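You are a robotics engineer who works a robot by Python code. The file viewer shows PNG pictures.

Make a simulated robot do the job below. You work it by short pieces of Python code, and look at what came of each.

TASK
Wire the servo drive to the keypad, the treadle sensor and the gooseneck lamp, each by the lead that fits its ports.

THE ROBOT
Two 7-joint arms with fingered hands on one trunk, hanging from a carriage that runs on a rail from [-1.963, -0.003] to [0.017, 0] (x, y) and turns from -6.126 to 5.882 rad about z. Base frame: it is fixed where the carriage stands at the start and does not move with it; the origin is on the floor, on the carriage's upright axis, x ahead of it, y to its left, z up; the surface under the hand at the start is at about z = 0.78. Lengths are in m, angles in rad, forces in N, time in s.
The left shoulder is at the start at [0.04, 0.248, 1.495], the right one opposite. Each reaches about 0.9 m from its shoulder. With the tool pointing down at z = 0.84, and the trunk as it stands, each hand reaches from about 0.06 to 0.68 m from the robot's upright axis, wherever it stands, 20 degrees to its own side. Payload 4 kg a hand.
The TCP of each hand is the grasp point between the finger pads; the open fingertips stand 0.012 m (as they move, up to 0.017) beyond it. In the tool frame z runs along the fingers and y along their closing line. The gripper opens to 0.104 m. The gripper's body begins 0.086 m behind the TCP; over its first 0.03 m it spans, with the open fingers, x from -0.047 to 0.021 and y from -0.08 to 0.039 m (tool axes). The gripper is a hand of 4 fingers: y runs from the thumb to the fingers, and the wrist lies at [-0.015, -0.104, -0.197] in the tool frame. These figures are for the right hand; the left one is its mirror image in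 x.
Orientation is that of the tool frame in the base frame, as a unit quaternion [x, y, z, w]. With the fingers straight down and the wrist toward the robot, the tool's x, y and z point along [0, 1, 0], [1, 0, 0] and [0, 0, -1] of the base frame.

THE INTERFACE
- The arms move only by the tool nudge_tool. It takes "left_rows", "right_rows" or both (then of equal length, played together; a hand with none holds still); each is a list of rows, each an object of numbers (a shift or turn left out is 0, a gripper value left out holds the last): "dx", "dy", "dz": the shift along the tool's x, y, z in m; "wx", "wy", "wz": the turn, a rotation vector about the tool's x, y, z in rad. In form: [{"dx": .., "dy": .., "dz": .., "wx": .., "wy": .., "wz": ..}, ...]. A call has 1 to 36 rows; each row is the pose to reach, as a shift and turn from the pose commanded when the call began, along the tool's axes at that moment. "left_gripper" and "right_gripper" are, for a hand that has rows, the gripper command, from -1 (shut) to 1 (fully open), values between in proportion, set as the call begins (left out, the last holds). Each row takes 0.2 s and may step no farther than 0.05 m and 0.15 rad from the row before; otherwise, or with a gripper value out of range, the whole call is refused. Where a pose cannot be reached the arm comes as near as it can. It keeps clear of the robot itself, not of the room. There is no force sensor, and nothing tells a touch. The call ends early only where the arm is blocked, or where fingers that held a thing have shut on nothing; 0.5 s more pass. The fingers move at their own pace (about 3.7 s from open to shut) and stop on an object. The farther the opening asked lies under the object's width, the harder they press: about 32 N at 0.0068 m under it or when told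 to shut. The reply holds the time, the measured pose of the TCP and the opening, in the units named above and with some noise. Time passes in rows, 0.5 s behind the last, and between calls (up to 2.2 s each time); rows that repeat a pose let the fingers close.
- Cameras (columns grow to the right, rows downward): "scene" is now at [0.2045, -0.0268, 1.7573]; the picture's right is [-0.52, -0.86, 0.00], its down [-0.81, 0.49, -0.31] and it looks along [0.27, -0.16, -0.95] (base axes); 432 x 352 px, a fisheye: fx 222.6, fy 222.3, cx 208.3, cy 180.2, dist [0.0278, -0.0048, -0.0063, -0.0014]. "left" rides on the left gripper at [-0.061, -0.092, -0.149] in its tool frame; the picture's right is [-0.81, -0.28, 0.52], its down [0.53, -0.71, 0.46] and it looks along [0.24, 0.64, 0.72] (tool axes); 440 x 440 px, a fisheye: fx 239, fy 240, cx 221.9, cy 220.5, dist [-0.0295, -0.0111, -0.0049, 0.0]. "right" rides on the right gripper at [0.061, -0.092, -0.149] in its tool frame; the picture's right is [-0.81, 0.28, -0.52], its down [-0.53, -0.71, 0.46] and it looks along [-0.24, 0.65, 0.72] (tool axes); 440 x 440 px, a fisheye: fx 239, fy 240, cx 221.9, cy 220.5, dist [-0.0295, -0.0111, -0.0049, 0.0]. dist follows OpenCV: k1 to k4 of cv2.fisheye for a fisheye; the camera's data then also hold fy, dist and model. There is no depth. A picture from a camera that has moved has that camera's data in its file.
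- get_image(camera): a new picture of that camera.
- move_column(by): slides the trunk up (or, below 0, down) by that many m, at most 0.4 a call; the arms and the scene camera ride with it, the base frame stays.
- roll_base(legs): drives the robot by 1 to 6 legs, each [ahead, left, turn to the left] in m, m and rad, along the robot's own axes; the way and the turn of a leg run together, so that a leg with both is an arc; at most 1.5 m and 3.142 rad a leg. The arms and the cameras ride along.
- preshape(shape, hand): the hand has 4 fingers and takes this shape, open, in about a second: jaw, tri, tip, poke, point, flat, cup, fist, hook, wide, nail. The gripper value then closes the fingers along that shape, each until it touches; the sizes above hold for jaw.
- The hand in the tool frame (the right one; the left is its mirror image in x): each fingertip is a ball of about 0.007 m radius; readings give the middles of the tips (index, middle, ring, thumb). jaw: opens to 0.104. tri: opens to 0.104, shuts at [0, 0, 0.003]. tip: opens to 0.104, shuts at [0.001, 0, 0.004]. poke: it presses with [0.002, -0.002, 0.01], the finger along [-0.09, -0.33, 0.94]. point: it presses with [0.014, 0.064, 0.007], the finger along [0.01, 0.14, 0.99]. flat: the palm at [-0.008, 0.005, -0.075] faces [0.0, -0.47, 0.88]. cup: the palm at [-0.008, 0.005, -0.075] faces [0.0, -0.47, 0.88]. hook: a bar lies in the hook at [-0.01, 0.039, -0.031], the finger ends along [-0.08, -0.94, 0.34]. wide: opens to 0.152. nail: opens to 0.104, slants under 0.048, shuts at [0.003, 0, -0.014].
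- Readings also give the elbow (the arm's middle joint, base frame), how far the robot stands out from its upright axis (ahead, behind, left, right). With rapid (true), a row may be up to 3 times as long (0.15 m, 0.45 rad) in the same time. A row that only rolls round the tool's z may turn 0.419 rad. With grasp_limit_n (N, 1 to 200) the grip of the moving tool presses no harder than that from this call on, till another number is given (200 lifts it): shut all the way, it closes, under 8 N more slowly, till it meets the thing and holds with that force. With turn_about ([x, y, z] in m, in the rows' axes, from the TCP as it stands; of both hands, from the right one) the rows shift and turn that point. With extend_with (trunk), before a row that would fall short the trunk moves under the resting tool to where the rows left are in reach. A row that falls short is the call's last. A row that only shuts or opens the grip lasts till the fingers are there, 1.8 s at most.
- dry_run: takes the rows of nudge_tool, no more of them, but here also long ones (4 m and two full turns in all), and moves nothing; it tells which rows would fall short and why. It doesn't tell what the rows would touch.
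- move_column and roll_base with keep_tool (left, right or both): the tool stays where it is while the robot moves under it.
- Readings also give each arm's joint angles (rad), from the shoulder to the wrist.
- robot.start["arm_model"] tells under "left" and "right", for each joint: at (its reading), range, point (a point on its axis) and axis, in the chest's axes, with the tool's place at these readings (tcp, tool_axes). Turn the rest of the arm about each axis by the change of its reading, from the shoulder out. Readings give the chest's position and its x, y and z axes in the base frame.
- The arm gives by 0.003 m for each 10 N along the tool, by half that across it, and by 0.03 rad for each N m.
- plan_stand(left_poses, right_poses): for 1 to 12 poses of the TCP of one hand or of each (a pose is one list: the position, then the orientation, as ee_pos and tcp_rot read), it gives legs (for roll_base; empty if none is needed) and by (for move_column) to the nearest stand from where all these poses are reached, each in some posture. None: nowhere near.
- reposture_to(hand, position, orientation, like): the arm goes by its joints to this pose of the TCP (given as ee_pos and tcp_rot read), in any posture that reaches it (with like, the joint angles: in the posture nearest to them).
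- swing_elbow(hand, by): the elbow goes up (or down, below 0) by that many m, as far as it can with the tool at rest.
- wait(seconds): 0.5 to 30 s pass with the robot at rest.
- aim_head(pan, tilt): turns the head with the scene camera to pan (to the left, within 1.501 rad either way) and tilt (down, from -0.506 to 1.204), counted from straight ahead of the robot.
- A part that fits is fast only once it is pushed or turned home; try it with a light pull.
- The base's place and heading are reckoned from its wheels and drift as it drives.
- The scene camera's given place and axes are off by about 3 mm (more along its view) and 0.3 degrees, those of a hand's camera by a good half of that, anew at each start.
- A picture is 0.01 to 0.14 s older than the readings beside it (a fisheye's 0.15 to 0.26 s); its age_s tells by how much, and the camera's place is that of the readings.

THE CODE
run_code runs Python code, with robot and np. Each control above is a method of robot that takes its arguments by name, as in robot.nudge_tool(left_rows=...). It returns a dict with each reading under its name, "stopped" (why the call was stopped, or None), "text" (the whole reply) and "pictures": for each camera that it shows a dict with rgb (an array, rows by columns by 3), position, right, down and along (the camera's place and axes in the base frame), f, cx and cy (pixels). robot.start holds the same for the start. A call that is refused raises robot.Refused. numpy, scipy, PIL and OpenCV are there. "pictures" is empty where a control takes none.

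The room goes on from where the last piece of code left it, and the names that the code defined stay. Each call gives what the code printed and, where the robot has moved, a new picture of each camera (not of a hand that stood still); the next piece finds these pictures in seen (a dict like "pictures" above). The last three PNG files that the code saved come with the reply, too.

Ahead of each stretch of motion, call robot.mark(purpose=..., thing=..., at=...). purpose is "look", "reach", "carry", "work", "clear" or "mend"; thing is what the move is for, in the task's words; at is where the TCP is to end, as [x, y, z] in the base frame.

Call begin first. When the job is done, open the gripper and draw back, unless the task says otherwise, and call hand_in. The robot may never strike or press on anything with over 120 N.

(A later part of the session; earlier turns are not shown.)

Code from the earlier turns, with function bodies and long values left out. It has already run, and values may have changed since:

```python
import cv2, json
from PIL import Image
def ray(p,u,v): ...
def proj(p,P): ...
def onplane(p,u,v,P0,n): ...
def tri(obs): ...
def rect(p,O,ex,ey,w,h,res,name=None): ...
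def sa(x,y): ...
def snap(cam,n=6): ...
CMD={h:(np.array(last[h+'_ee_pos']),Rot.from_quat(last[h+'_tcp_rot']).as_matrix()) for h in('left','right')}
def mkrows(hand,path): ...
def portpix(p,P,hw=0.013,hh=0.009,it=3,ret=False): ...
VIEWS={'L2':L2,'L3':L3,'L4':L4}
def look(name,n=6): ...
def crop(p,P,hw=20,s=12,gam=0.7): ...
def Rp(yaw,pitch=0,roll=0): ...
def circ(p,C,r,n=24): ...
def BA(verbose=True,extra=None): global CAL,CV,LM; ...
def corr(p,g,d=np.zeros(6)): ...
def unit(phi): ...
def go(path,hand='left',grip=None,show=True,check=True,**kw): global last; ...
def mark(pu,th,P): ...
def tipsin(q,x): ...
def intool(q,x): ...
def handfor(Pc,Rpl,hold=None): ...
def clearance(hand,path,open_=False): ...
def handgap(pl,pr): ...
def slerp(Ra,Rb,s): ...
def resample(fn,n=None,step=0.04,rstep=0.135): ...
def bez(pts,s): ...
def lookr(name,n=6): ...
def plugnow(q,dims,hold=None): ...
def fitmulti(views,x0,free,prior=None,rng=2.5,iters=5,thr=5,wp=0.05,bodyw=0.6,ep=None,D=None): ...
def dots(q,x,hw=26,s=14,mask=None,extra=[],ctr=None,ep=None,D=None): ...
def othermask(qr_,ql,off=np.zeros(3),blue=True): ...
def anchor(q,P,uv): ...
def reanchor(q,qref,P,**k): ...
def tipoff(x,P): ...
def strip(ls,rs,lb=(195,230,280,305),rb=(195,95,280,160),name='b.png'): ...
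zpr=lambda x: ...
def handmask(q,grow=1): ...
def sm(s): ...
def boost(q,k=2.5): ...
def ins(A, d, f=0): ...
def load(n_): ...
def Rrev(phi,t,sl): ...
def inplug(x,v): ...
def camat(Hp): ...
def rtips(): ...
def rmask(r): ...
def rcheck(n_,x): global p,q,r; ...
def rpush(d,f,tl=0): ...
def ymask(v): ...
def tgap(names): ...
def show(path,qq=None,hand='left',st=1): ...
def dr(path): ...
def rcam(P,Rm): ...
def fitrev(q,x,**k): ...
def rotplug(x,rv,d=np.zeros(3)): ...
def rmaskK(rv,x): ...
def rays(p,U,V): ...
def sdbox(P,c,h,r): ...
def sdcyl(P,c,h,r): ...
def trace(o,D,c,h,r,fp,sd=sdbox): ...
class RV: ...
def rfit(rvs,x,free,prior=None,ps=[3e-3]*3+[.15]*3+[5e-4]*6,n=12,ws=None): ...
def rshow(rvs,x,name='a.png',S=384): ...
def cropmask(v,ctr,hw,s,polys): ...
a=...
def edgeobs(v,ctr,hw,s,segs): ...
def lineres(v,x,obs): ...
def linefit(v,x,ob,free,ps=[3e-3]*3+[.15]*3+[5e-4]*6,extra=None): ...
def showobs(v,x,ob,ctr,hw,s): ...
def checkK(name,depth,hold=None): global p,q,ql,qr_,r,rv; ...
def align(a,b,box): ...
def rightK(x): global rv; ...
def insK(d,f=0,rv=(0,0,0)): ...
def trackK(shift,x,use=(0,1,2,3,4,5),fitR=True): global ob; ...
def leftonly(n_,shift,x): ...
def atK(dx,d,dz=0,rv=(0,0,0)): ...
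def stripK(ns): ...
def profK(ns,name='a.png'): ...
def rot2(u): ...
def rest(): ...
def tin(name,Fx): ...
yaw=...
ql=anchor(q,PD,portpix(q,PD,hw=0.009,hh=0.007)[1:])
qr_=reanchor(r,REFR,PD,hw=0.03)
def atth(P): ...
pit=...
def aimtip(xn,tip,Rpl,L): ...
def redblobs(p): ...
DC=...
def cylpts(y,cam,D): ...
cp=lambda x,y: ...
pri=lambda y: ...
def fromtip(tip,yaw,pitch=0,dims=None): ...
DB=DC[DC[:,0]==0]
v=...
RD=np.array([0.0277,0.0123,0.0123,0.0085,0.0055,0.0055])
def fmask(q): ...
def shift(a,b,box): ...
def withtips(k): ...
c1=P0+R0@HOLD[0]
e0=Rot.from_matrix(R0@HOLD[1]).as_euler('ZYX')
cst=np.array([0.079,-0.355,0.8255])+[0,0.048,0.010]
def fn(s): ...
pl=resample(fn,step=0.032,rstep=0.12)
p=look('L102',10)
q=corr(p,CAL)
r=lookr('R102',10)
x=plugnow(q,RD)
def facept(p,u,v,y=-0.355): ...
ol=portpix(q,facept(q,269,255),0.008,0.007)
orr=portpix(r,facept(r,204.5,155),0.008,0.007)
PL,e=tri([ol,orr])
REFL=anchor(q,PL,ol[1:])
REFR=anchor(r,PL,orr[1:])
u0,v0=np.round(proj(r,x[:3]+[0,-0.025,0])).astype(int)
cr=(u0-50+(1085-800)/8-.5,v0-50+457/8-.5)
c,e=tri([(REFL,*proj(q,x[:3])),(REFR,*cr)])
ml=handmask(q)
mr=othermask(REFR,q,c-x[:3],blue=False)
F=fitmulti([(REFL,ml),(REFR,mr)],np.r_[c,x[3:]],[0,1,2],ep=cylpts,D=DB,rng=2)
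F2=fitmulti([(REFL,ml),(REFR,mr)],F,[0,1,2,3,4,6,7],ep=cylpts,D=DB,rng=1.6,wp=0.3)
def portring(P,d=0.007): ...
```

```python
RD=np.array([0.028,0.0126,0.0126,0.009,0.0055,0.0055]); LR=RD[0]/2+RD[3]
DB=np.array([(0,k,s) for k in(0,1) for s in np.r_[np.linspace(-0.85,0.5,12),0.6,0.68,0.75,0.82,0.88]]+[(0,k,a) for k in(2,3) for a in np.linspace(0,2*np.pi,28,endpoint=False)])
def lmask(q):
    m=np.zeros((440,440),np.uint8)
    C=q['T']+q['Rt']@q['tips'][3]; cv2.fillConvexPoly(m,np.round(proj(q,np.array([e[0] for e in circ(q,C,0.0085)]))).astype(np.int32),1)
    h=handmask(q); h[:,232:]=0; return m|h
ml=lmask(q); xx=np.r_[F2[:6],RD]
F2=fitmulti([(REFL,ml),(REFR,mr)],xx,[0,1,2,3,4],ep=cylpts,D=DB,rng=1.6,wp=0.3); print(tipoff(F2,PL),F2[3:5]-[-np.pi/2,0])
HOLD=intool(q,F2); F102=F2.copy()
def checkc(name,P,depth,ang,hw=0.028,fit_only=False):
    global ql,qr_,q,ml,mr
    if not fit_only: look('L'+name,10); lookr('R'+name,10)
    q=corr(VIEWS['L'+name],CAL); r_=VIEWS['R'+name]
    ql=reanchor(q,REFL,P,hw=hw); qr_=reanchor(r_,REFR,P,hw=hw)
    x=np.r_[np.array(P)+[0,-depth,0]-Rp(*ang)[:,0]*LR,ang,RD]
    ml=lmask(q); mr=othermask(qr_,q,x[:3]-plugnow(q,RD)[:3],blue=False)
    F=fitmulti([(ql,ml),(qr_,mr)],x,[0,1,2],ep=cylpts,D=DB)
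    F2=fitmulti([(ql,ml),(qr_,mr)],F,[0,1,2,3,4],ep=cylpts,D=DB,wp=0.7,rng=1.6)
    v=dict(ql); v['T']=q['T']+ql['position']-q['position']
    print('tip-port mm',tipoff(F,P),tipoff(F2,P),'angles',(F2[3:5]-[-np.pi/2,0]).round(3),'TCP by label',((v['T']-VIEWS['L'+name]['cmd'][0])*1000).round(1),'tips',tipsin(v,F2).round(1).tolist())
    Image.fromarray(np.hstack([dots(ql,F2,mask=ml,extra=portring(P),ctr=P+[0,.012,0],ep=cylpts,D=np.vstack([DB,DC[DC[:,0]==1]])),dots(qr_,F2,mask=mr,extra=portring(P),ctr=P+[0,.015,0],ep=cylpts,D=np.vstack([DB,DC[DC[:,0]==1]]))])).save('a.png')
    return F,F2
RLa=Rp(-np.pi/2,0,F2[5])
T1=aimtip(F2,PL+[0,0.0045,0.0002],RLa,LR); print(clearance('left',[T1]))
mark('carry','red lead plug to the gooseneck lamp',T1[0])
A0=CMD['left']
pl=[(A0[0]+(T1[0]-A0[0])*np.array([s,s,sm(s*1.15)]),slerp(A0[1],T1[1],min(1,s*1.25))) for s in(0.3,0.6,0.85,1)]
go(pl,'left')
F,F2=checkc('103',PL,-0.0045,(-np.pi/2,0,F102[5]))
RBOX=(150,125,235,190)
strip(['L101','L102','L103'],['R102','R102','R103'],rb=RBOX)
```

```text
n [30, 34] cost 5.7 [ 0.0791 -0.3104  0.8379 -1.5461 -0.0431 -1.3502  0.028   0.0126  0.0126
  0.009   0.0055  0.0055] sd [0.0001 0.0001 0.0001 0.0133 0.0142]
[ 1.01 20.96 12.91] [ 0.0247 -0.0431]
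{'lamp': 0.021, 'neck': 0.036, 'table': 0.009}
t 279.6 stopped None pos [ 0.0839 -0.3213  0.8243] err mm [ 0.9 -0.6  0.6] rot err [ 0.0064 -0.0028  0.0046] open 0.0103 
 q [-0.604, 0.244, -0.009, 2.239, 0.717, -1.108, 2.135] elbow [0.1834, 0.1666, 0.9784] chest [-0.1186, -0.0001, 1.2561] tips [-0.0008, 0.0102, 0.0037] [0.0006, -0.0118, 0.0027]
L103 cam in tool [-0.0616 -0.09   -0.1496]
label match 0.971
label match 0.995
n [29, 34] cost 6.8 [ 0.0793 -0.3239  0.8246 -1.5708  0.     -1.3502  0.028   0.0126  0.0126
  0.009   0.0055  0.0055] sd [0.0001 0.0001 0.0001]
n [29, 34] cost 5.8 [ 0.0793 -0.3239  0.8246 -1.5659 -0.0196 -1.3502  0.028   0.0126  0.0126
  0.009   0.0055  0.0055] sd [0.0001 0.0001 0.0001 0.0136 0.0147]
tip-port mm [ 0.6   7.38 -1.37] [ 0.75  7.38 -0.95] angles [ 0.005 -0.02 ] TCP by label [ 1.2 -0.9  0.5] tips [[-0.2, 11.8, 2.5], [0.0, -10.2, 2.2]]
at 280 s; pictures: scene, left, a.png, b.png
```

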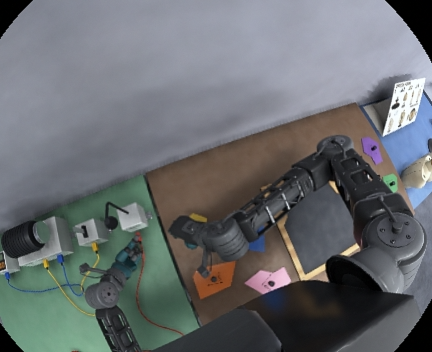

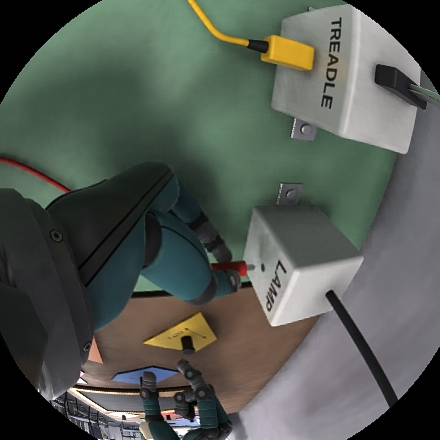

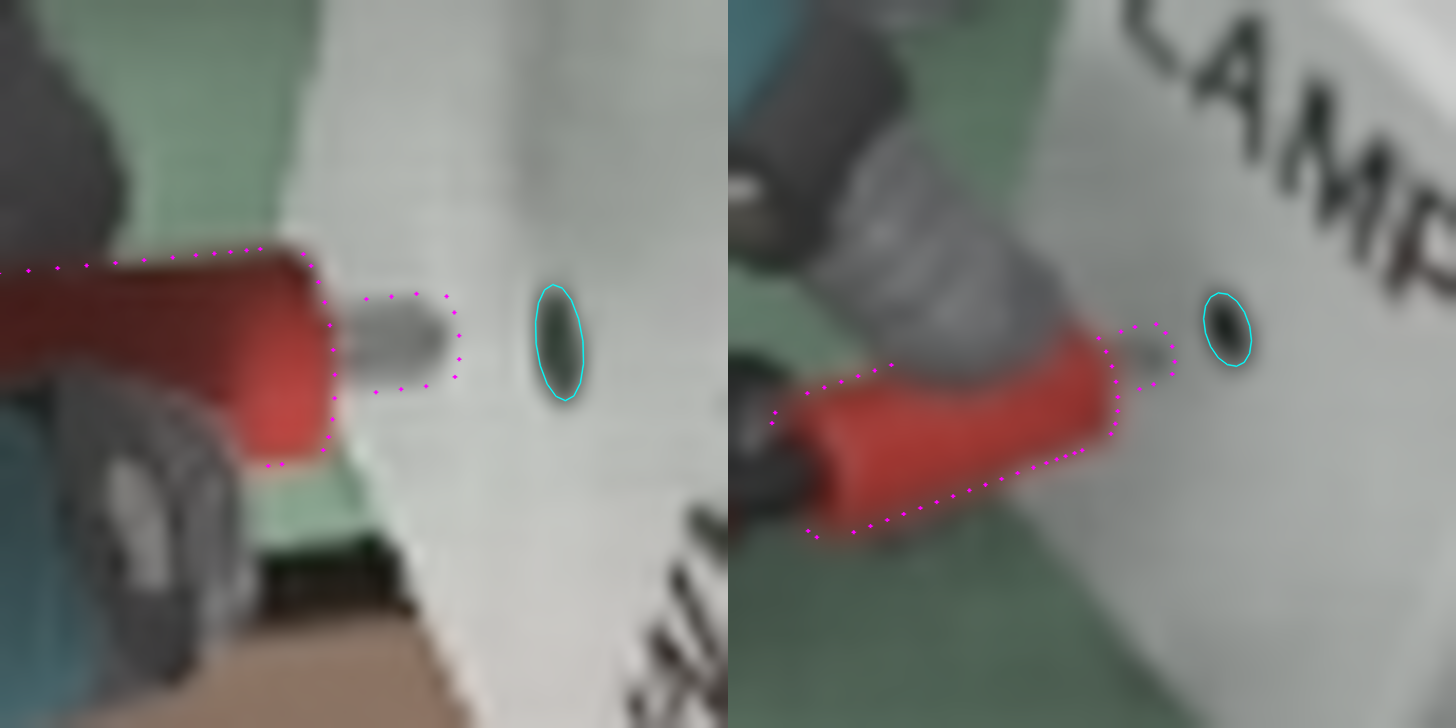

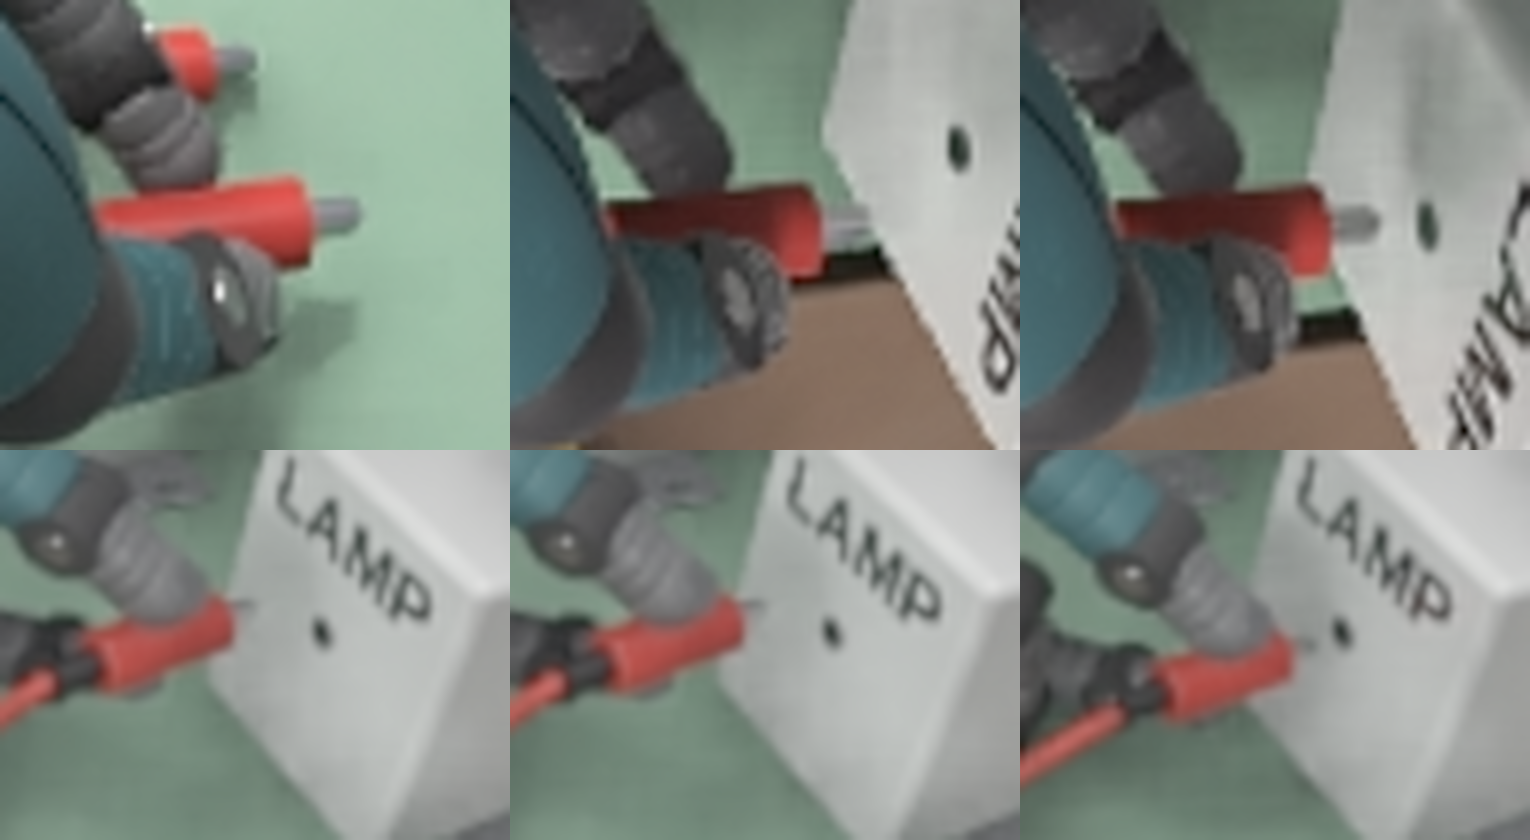

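```python
RD[3]=0.0085; LR=RD[0]/2+RD[3]; F103=F2.copy()
A0=CMD['left']
go([(A0[0]+[-0.0005,-0.0035,0.0007],A0[1]),(A0[0]+[-0.0008,-0.0064,0.0011],A0[1])],'left')
F,F2=checkc('104',PL,-0.0015,(-np.pi/2,-0.01,F102[5]))
```

```text
t 280.4 stopped None pos [ 0.0844 -0.3276  0.826 ] err mm [ 2.2 -0.5  1.2] rot err [ 0.0064 -0.0028  0.0046] open 0.0103 
 q [-0.578, 0.239, -0.016, 2.232, 0.709, -1.121, 2.147] elbow [0.1865, 0.1605, 0.9725] chest [-0.1185, 0.0, 1.2561] tips [-0.0008, 0.0102, 0.0037] [0.0006, -0.0118, 0.0027]
L104 cam in tool [-0.0626 -0.0904 -0.1476]
label match 0.957
label match 0.99
n [30, 35] cost 7.5 [ 0.078  -0.3311  0.8256 -1.5708 -0.01   -1.3502  0.028   0.0126  0.0126
  0.0085  0.0055  0.0055] sd [0.0001 0.0001 0.0001]
n [30, 35] cost 7.0 [ 0.078  -0.3311  0.8256 -1.5601 -0.0102 -1.3502  0.028   0.0126  0.0126
  0.0085  0.0055  0.0055] sd [0.0001 0.0001 0.0001 0.0134 0.0143]
tip-port mm [-0.66  0.74 -0.09] [-0.43  0.75 -0.08] angles [ 0.011 -0.01 ] TCP by label [ 1.3 -1.4  1.1] tips [[-0.3, 11.3, 3.1], [-0.4, -10.8, 2.9]]
at 280 s; pictures: scene, left, a.png
```

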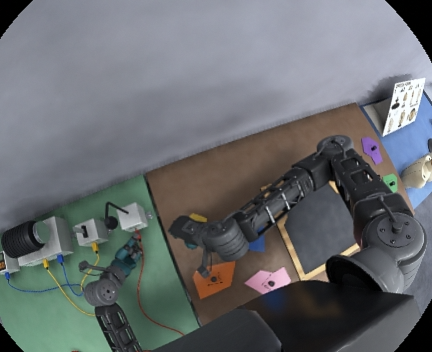

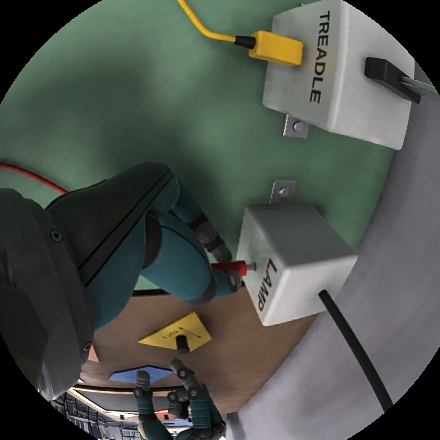

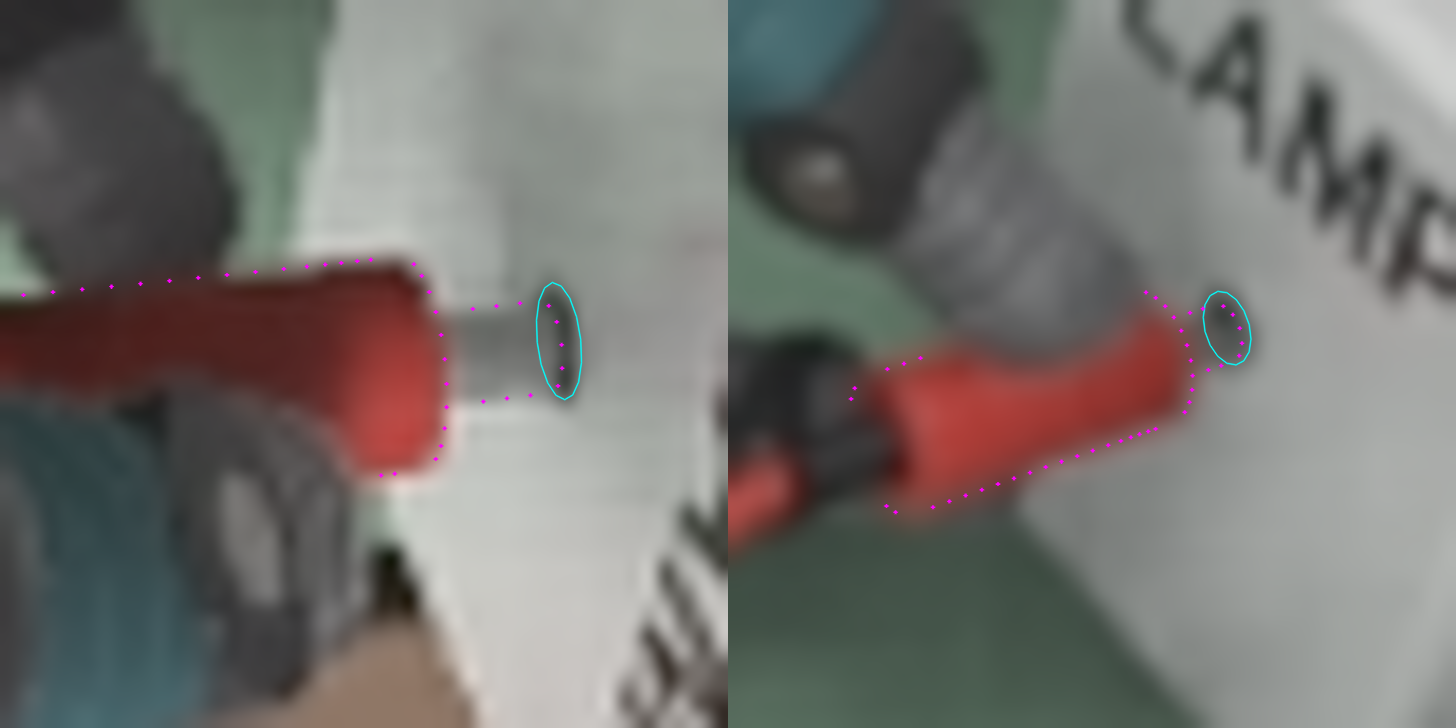

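```python
A=(CMD['left'][0]+[0.0006,-0.00075,0.0],CMD['left'][1]); F104=F2.copy()
mark('work','red lead plug into the gooseneck lamp',atK(0,8.5)[0])
go([atK(0,0.2),atK(0.1,2),atK(0.1,4)],'left')
F,F2=checkc('105',PL,0.003,(-np.pi/2,-0.01,F102[5]))
strip(['L104','L105'],['R104','R105'],rb=RBOX)
```

```text
t 281.5 stopped None pos [ 0.0846 -0.3336  0.8253] err mm [ 1.7 -1.8  0.5] rot err [ 0.006  -0.0009  0.0027] open 0.0088 
 q [-0.562, 0.239, -0.019, 2.222, 0.709, -1.124, 2.149] elbow [0.1813, 0.157, 0.9721] chest [-0.1186, -0.0003, 1.2561] tips [-0.0021, 0.0055, 0.0025] [0.0002, -0.0064, 0.0005]
L105 cam in tool [-0.0614 -0.0922 -0.1476]
label match 0.945
label match 0.937
n [10, 26] cost 17.0 [ 0.0753 -0.3309  0.8264 -1.5708 -0.01   -1.3502  0.028   0.0126  0.0126
  0.0085  0.0055  0.0055] sd [0.0002 0.0002 0.0003]
n [11, 35] cost 13.3 [ 0.0745 -0.3314  0.826  -1.4515 -0.1061 -1.3502  0.028   0.0126  0.0126
  0.0085  0.0055  0.0055] sd [0.0002 0.0001 0.0003 0.023  0.0323]
tip-port mm [-3.37  0.88  0.67] [-1.53  0.67  2.43] angles [ 0.119 -0.106] TCP by label [ 1.4 -2.2  0.2] tips [[5.9, 9.3, 8.0], [4.6, -2.9, 8.2]]
at 282 s; pictures: scene, left, a.png, b.png
```

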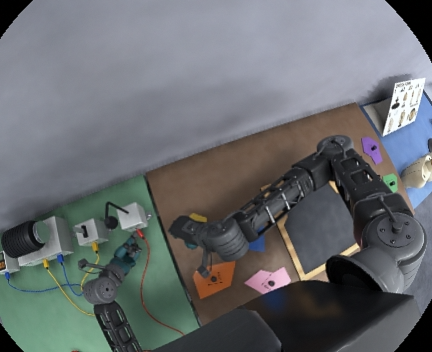

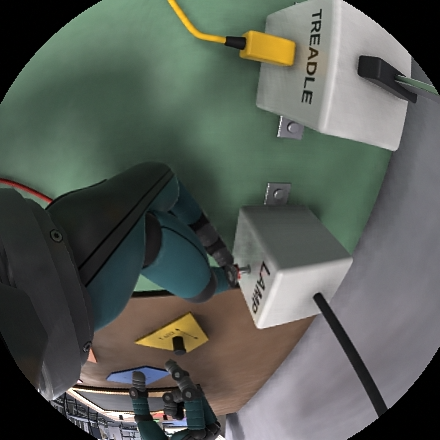

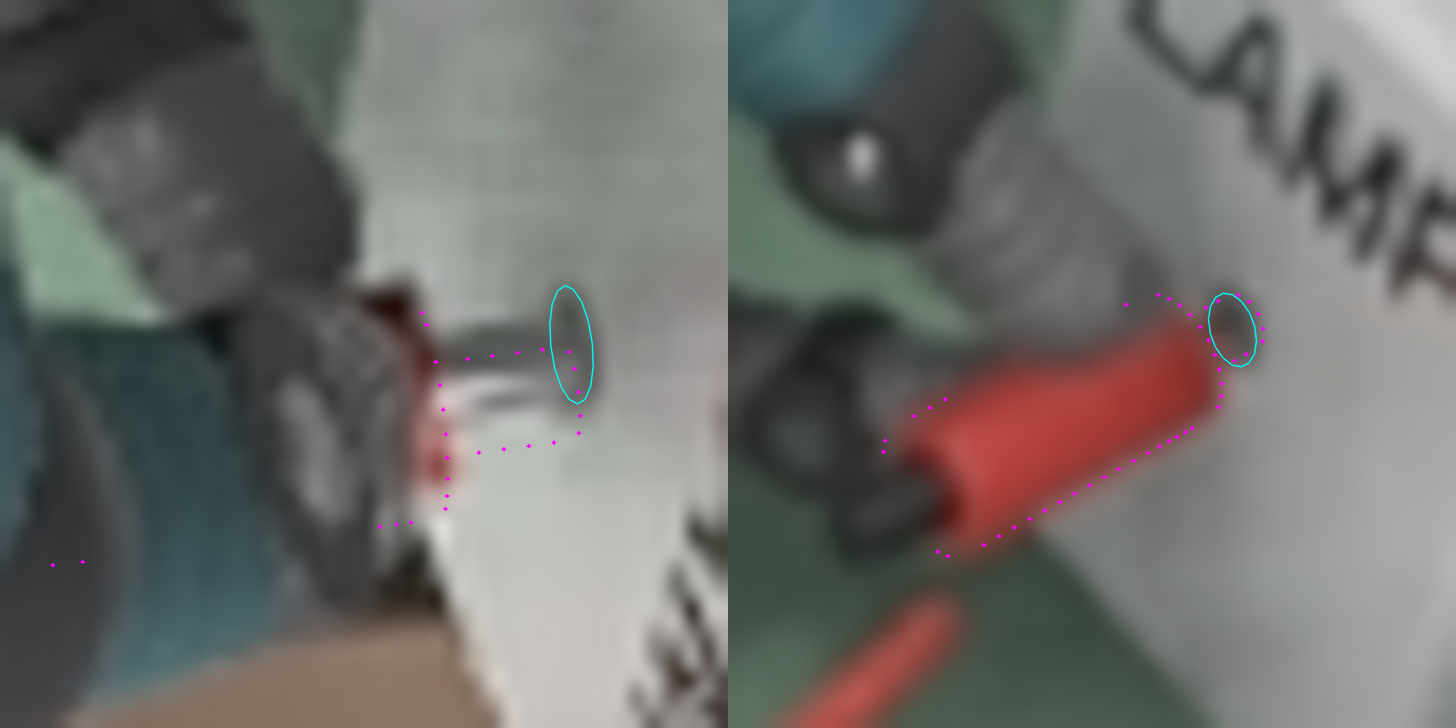

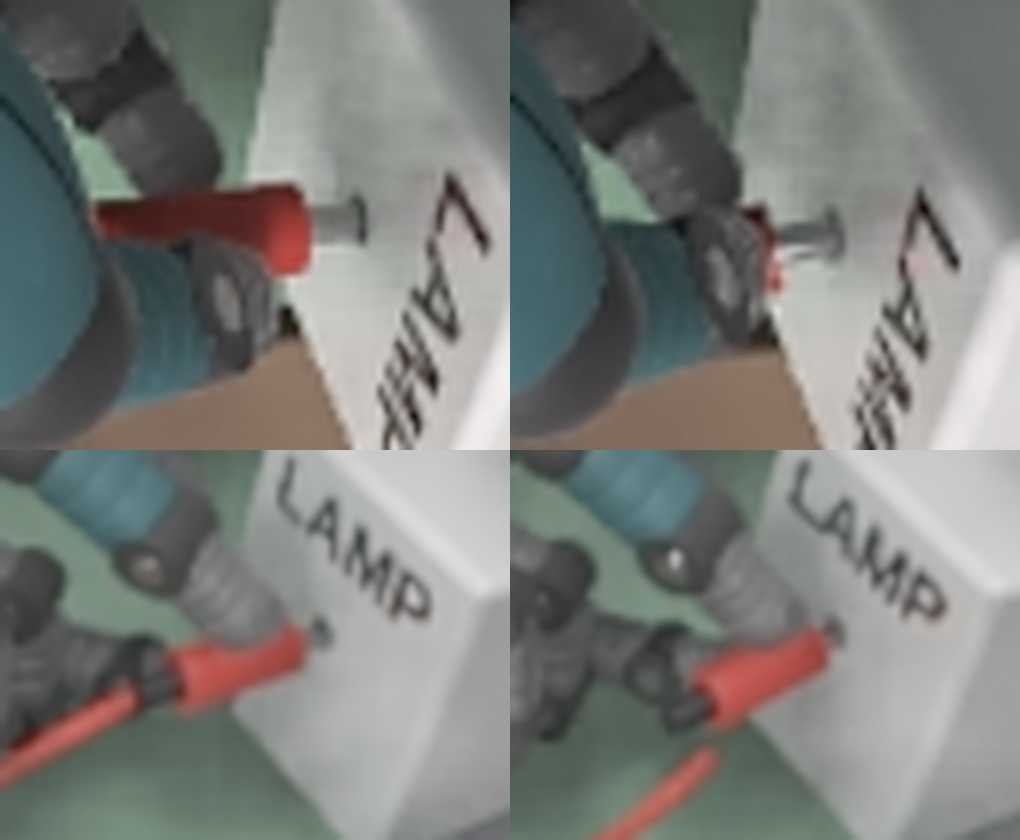

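```python
p=look('L106',6); r=lookr('R106',6); ps=snap('scene',4)
print(p['last']['text'][:900])
Image.fromarray(np.hstack([p['rgb'],r['rgb']]).astype(np.uint8)).resize((1760,880),Image.LANCZOS).save('a.png')
strip(['L105','L106'],['R105','R106'],rb=RBOX)
```

```text
L106 cam in tool [-0.0614 -0.0922 -0.1476]
taken
at 282 s; pictures: a.png, b.png
```

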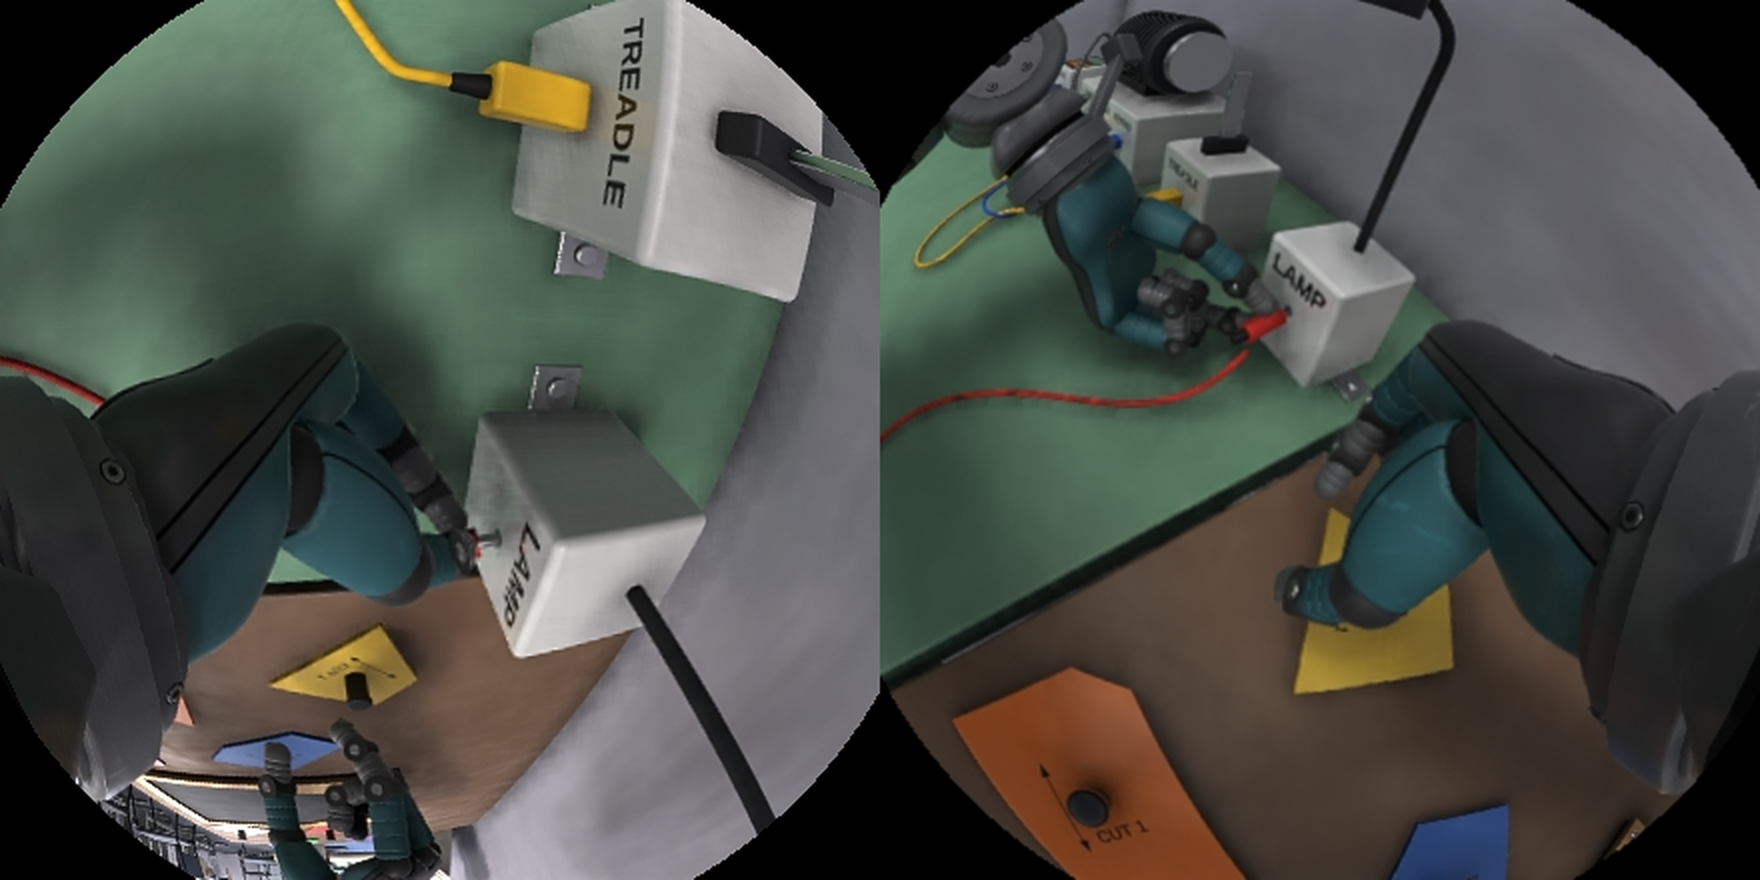

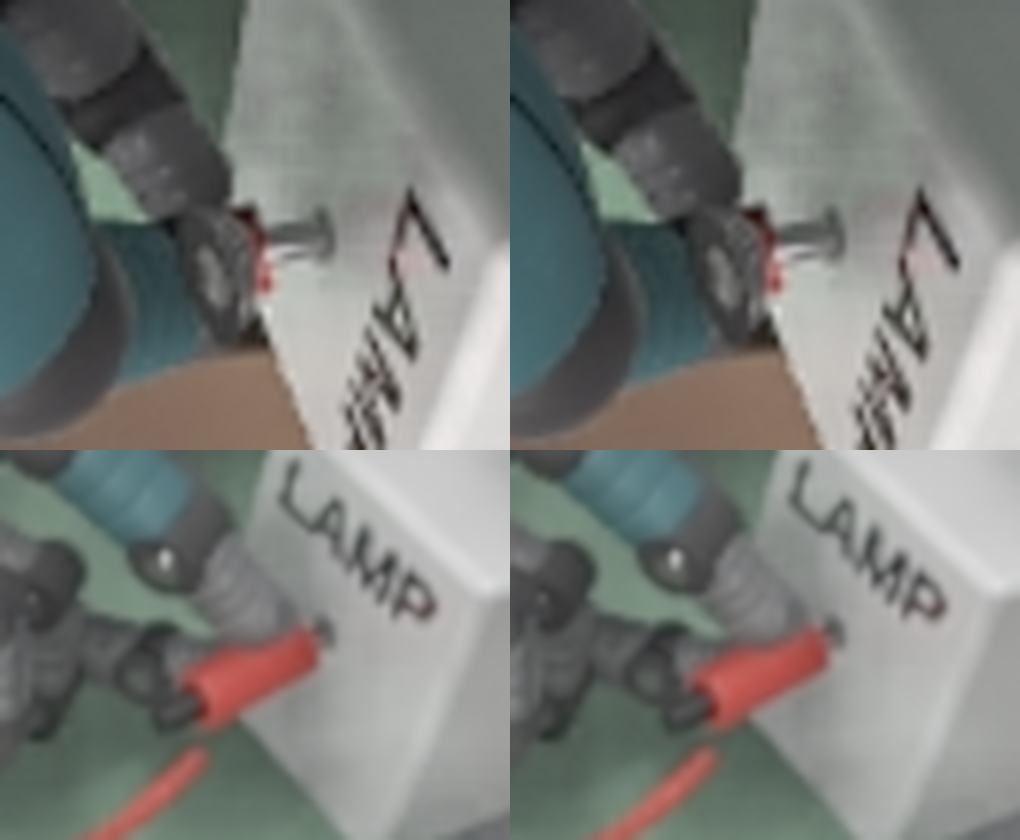

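```python
mark('mend','red lead plug for the gooseneck lamp',CMD['left'][0])
last=robot.wait(seconds=0.6); print(last['text'][:500])
p=look('L107',6); r=lookr('R107',8); ps=snap('scene',4)
Image.fromarray(np.hstack([p['rgb'],r['rgb']]).astype(np.uint8)).resize((1760,880),Image.LANCZOS).save('a.png')
```

```text
t: 282.2
left_ee_pos: [0.0845, -0.3332, 0.825]
left_tcp_rot: [0.346, 0.696, -0.589, -0.223]
left_opening: 0.0
left_shape: tip
left_fingertips: [[-0.0013, 0.005, 0.0037], [0.0093, -0.0049, -0.0468], [0.0252, -0.007, -0.0552], [-0.0004, -0.0072, 0.0041]]
left_joint angles: [-0.562, 0.239, -0.019, 2.22, 0.707, -1.124, 2.149]
left_elbow: [0.1835, 0.1535, 0.9719]
right_ee_pos: [-0.0539, -0.2614, 0.8551]
right_tcp_rot: [0.951, 0.281, 0.114, -0.049]
right_opening: 0.0359
right_shape: tip
right_fingerti
L107 cam in tool [-0.0617 -0.0925 -0.1476]
at 282 s; pictures: scene, left, a.png
```

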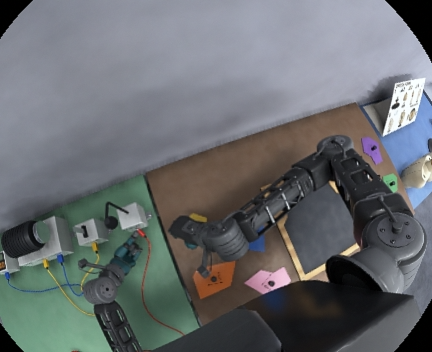

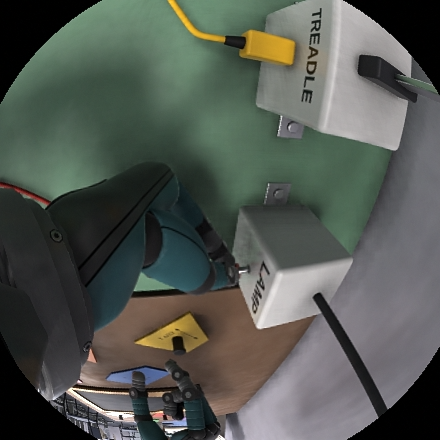

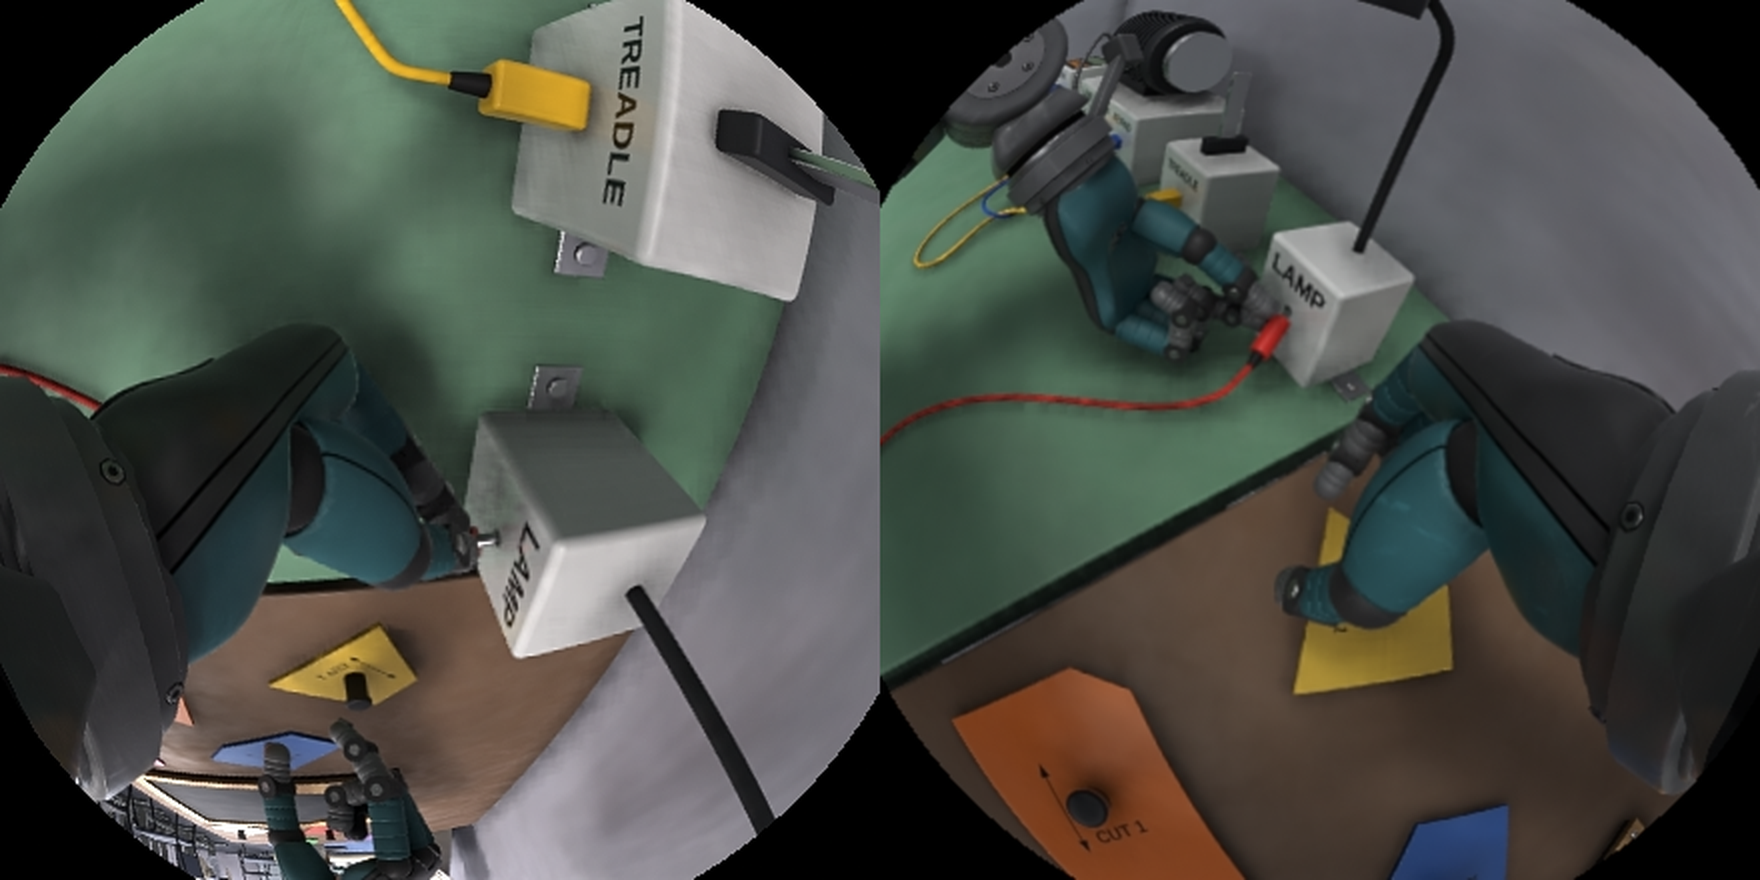

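```python
p=look('L108',10); r=lookr('R108',12); ps=snap('scene',12); S108=ps
q=corr(p,CAL); ql=reanchor(q,REFL,PL,hw=0.028); qr_=reanchor(r,REFR,PL,hw=0.028)
Image.fromarray(np.hstack([crop(ql,PL+[0,.012,0],30,11),crop(qr_,PL+[-.005,.02,-.005],30,11),crop(ps,PL+[-.005,.02,-.005],22,15)])).save('a.png')
strip(['L104','L105','L108'],['R104','R105','R108'],rb=RBOX)
```

```text
L108 cam in tool [-0.0617 -0.0925 -0.1476]
label match 0.944
label match 0.974
at 282 s; pictures: a.png, b.png
```

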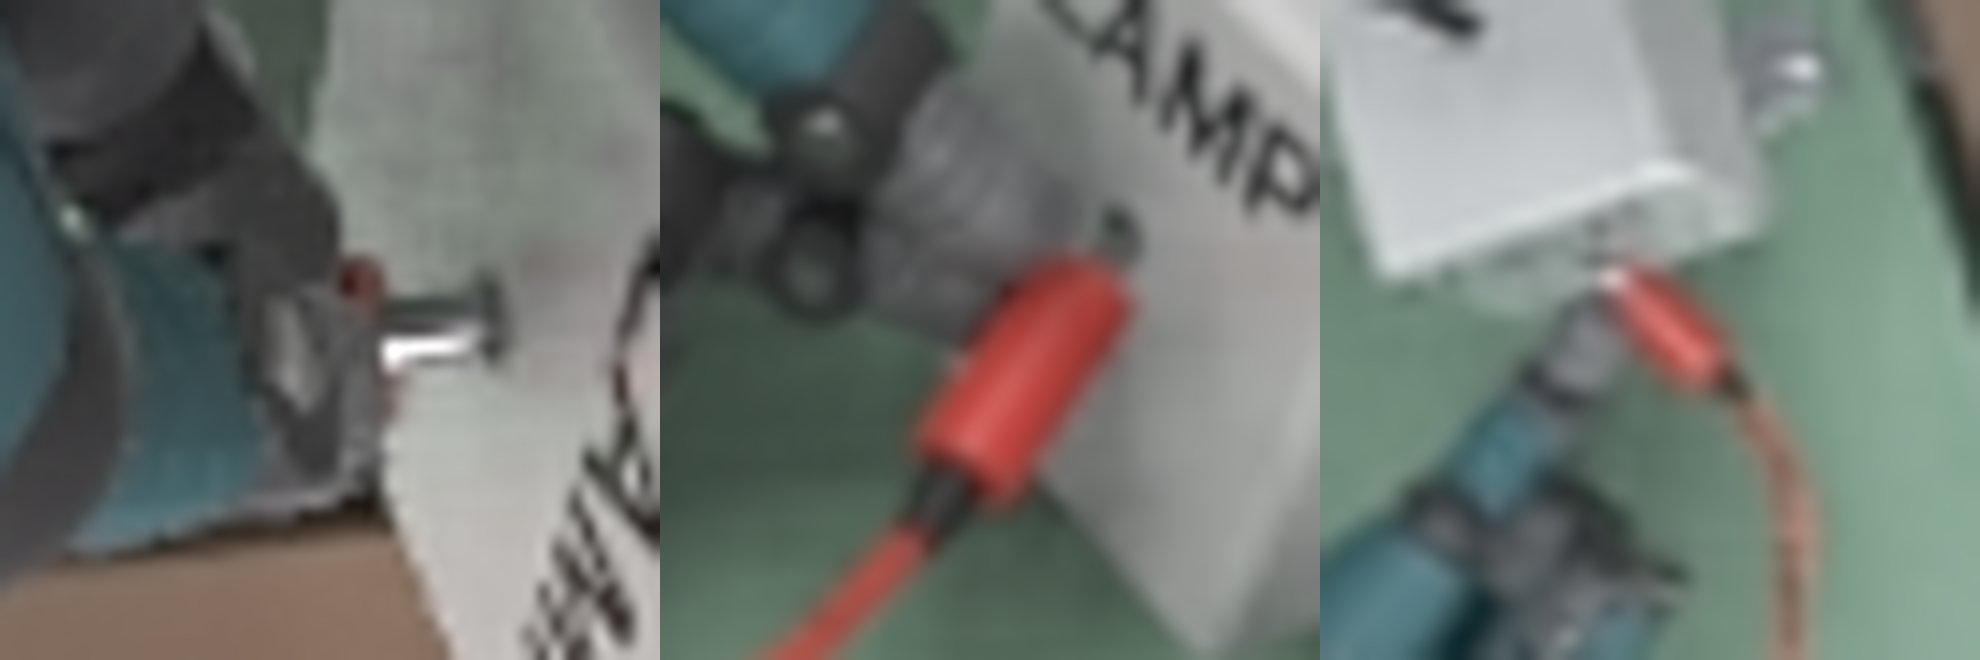

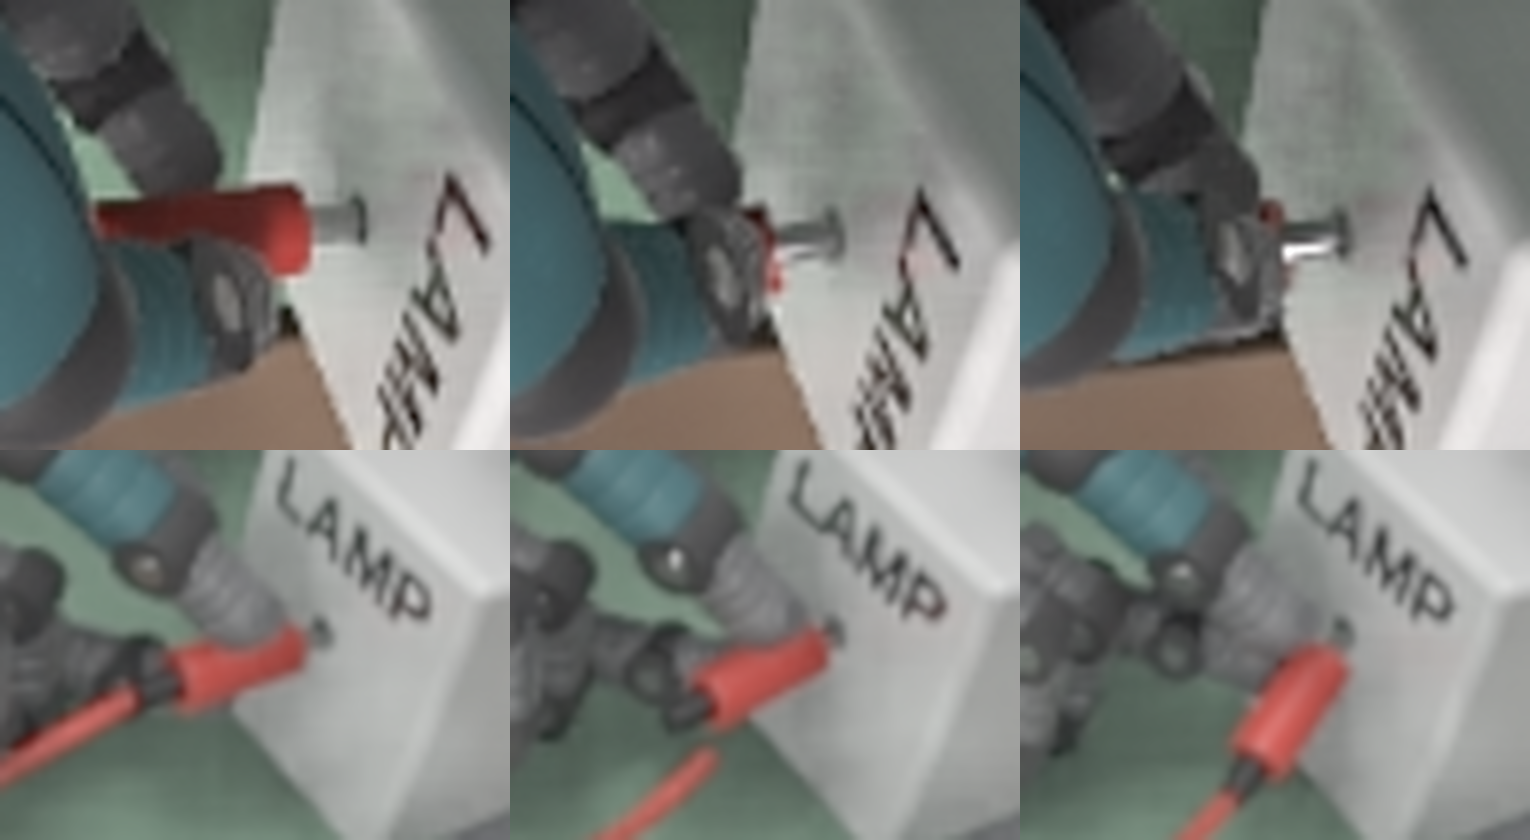

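```python
def cpx(p,ctr,hw,s,x,y):
    u,v=np.round(proj(p,ctr)).astype(int); return (u-hw+(x+.5)/s-.5,v-hw+(y+.5)/s-.5)
ctr=PL+[-.005,.02,-.005]
nR=np.cross(ray(qr_,*cpx(qr_,ctr,30,11,1092-660,278)),ray(qr_,*cpx(qr_,ctr,30,11,960-660,468)))
nS=np.cross(ray(ps,*cpx(ps,ctr,22,15,1628-1320,283)),ray(ps,*cpx(ps,ctr,22,15,1740-1320,397)))
a=unit(np.cross(nR,nS)); a*=-np.sign(a[1]); yaw=np.arctan2(a[1],a[0]); pit=-np.arcsin(a[2]); print(a,yaw+np.pi/2,pit)
x=np.r_[PL+[0,0.0005,-0.0005]-a*LR,yaw,pit,0,RD]
sa=anchor(ps,x[:3],cpx(ps,ctr,22,15,1668-1320,325)); print(sa['position']-ps['position'])
prt=lambda y:tipoff(y,PL)/[1,1,1]
Fh=fitmulti([(qr_,None)],x,[0,1,2,3,4],ep=cylpts,D=DB,prior=lambda y:np.r_[prt(y),(Rp(*y[3:6])[:,0]@unit(nS))/0.04],wp=0.1)
print(tipoff(Fh,PL),Fh[3]+np.pi/2,Fh[4])
v=dict(ql); v['T']=q['T']+ql['position']-q['position']
print('tips world-port',[((v['T']+v['Rt']@v['tips'][i]-PL)*1000).round(1) for i in(0,3)],'in plug',tipsin(v,Fh).round(1),'centre-port',((Fh[:3]-PL)*1000).round(1))
DA=np.vstack([DB,DC[DC[:,0]==1]])
Image.fromarray(np.hstack([dots(ql,Fh,hw=26,s=12,extra=portring(PL),ctr=PL+[0,.012,0],ep=cylpts,D=DA),dots(qr_,Fh,hw=26,s=12,extra=portring(PL),ctr=ctr,ep=cylpts,D=DA),dots(sa,Fh,hw=13,s=24,ctr=ctr,ep=cylpts,D=DA)])).save('a.png')
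```

```text
Traceback (most recent call last):
  File "code205", line 6, in <module>
    a=unit(np.cross(nR,nS)); a*=-np.sign(a[1]); yaw=np.arctan2(a[1],a[0]); pit=-np.arcsin(a[2]); print(a,yaw+np.pi/2,pit)
  File "code42", line 35, in unit
    def unit(phi): return np.array([np.cos(phi),np.sin(phi),0]),np.array([-np.sin(phi),np.cos(phi),0])
                          ~~~~~~~~^^^^^^^^^^^^^^^^^^^^^^^^^^^^^
ValueError: setting an array element with a sequence. The requested array has an inhomogeneous shape after 1 dimensions. The detected shape was (3,) + inhomogeneous part.
at 282 s; pictures: none, as the robot has not moved
```

```python
nrm_=lambda v:np.array(v)/np.linalg.norm(v)
a=nrm_(np.cross(nR,nS)); a*=-np.sign(a[1]); yaw=np.arctan2(a[1],a[0]); pit=-np.arcsin(a[2]); print(a,yaw+np.pi/2,pit)
x=np.r_[PL+[0,0.0005,-0.0005]-a*LR,yaw,pit,0,RD]
sa=anchor(ps,x[:3],cpx(ps,ctr,22,15,1668-1320,325)); print(sa['position']-ps['position'])
prt=lambda y:(y[:3]+Rp(*y[3:6])[:,0]*LR-PL)*1000
Fh=fitmulti([(qr_,None)],x,[0,1,2,3,4],ep=cylpts,D=DB,prior=lambda y:np.r_[prt(y),(Rp(*y[3:6])[:,0]@nrm_(nS))/0.04],wp=0.1)
print(tipoff(Fh,PL),Fh[3]+np.pi/2,Fh[4])
v=dict(ql); v['T']=q['T']+ql['position']-q['position']
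print('tips world-port',[((v['T']+v['Rt']@v['tips'][i]-PL)*1000).round(1) for i in(0,3)],'in plug',tipsin(v,Fh).round(1),'centre-port',((Fh[:3]-PL)*1000).round(1))
DA=np.vstack([DB,DC[DC[:,0]==1]])
Image.fromarray(np.hstack([dots(ql,Fh,hw=26,s=12,extra=portring(PL),ctr=PL+[0,.012,0],ep=cylpts,D=DA),dots(qr_,Fh,hw=26,s=12,extra=portring(PL),ctr=ctr,ep=cylpts,D=DA),dots(sa,Fh,hw=13,s=24,ctr=ctr,ep=cylpts,D=DA)])).save('a.png')
```

```text
[ 0.2673 -0.7299  0.6291] 0.35110328401841184 -0.6803995666374884
[0.001  0.001  0.0001]
n [46] cost 5.3 [ 0.0688 -0.3354  0.8187 -1.1219 -0.3036  0.      0.028   0.0126  0.0126
  0.0085  0.0055  0.0055] sd [0.001  0.0009 0.0014 0.0263 0.0845]
[-0.59 -0.41 -0.53] 0.4488612359809232 -0.3036036554840863
tips world-port [array([ 4.9, 17. , -6.4]), array([ 1.4, 16.6,  5.3])] in plug [[ 8.  12.5 -1.7]
 [10.4  9.2  9.9]] centre-port [-9.9 18.9 -7.3]
at 282 s; pictures: a.png
```

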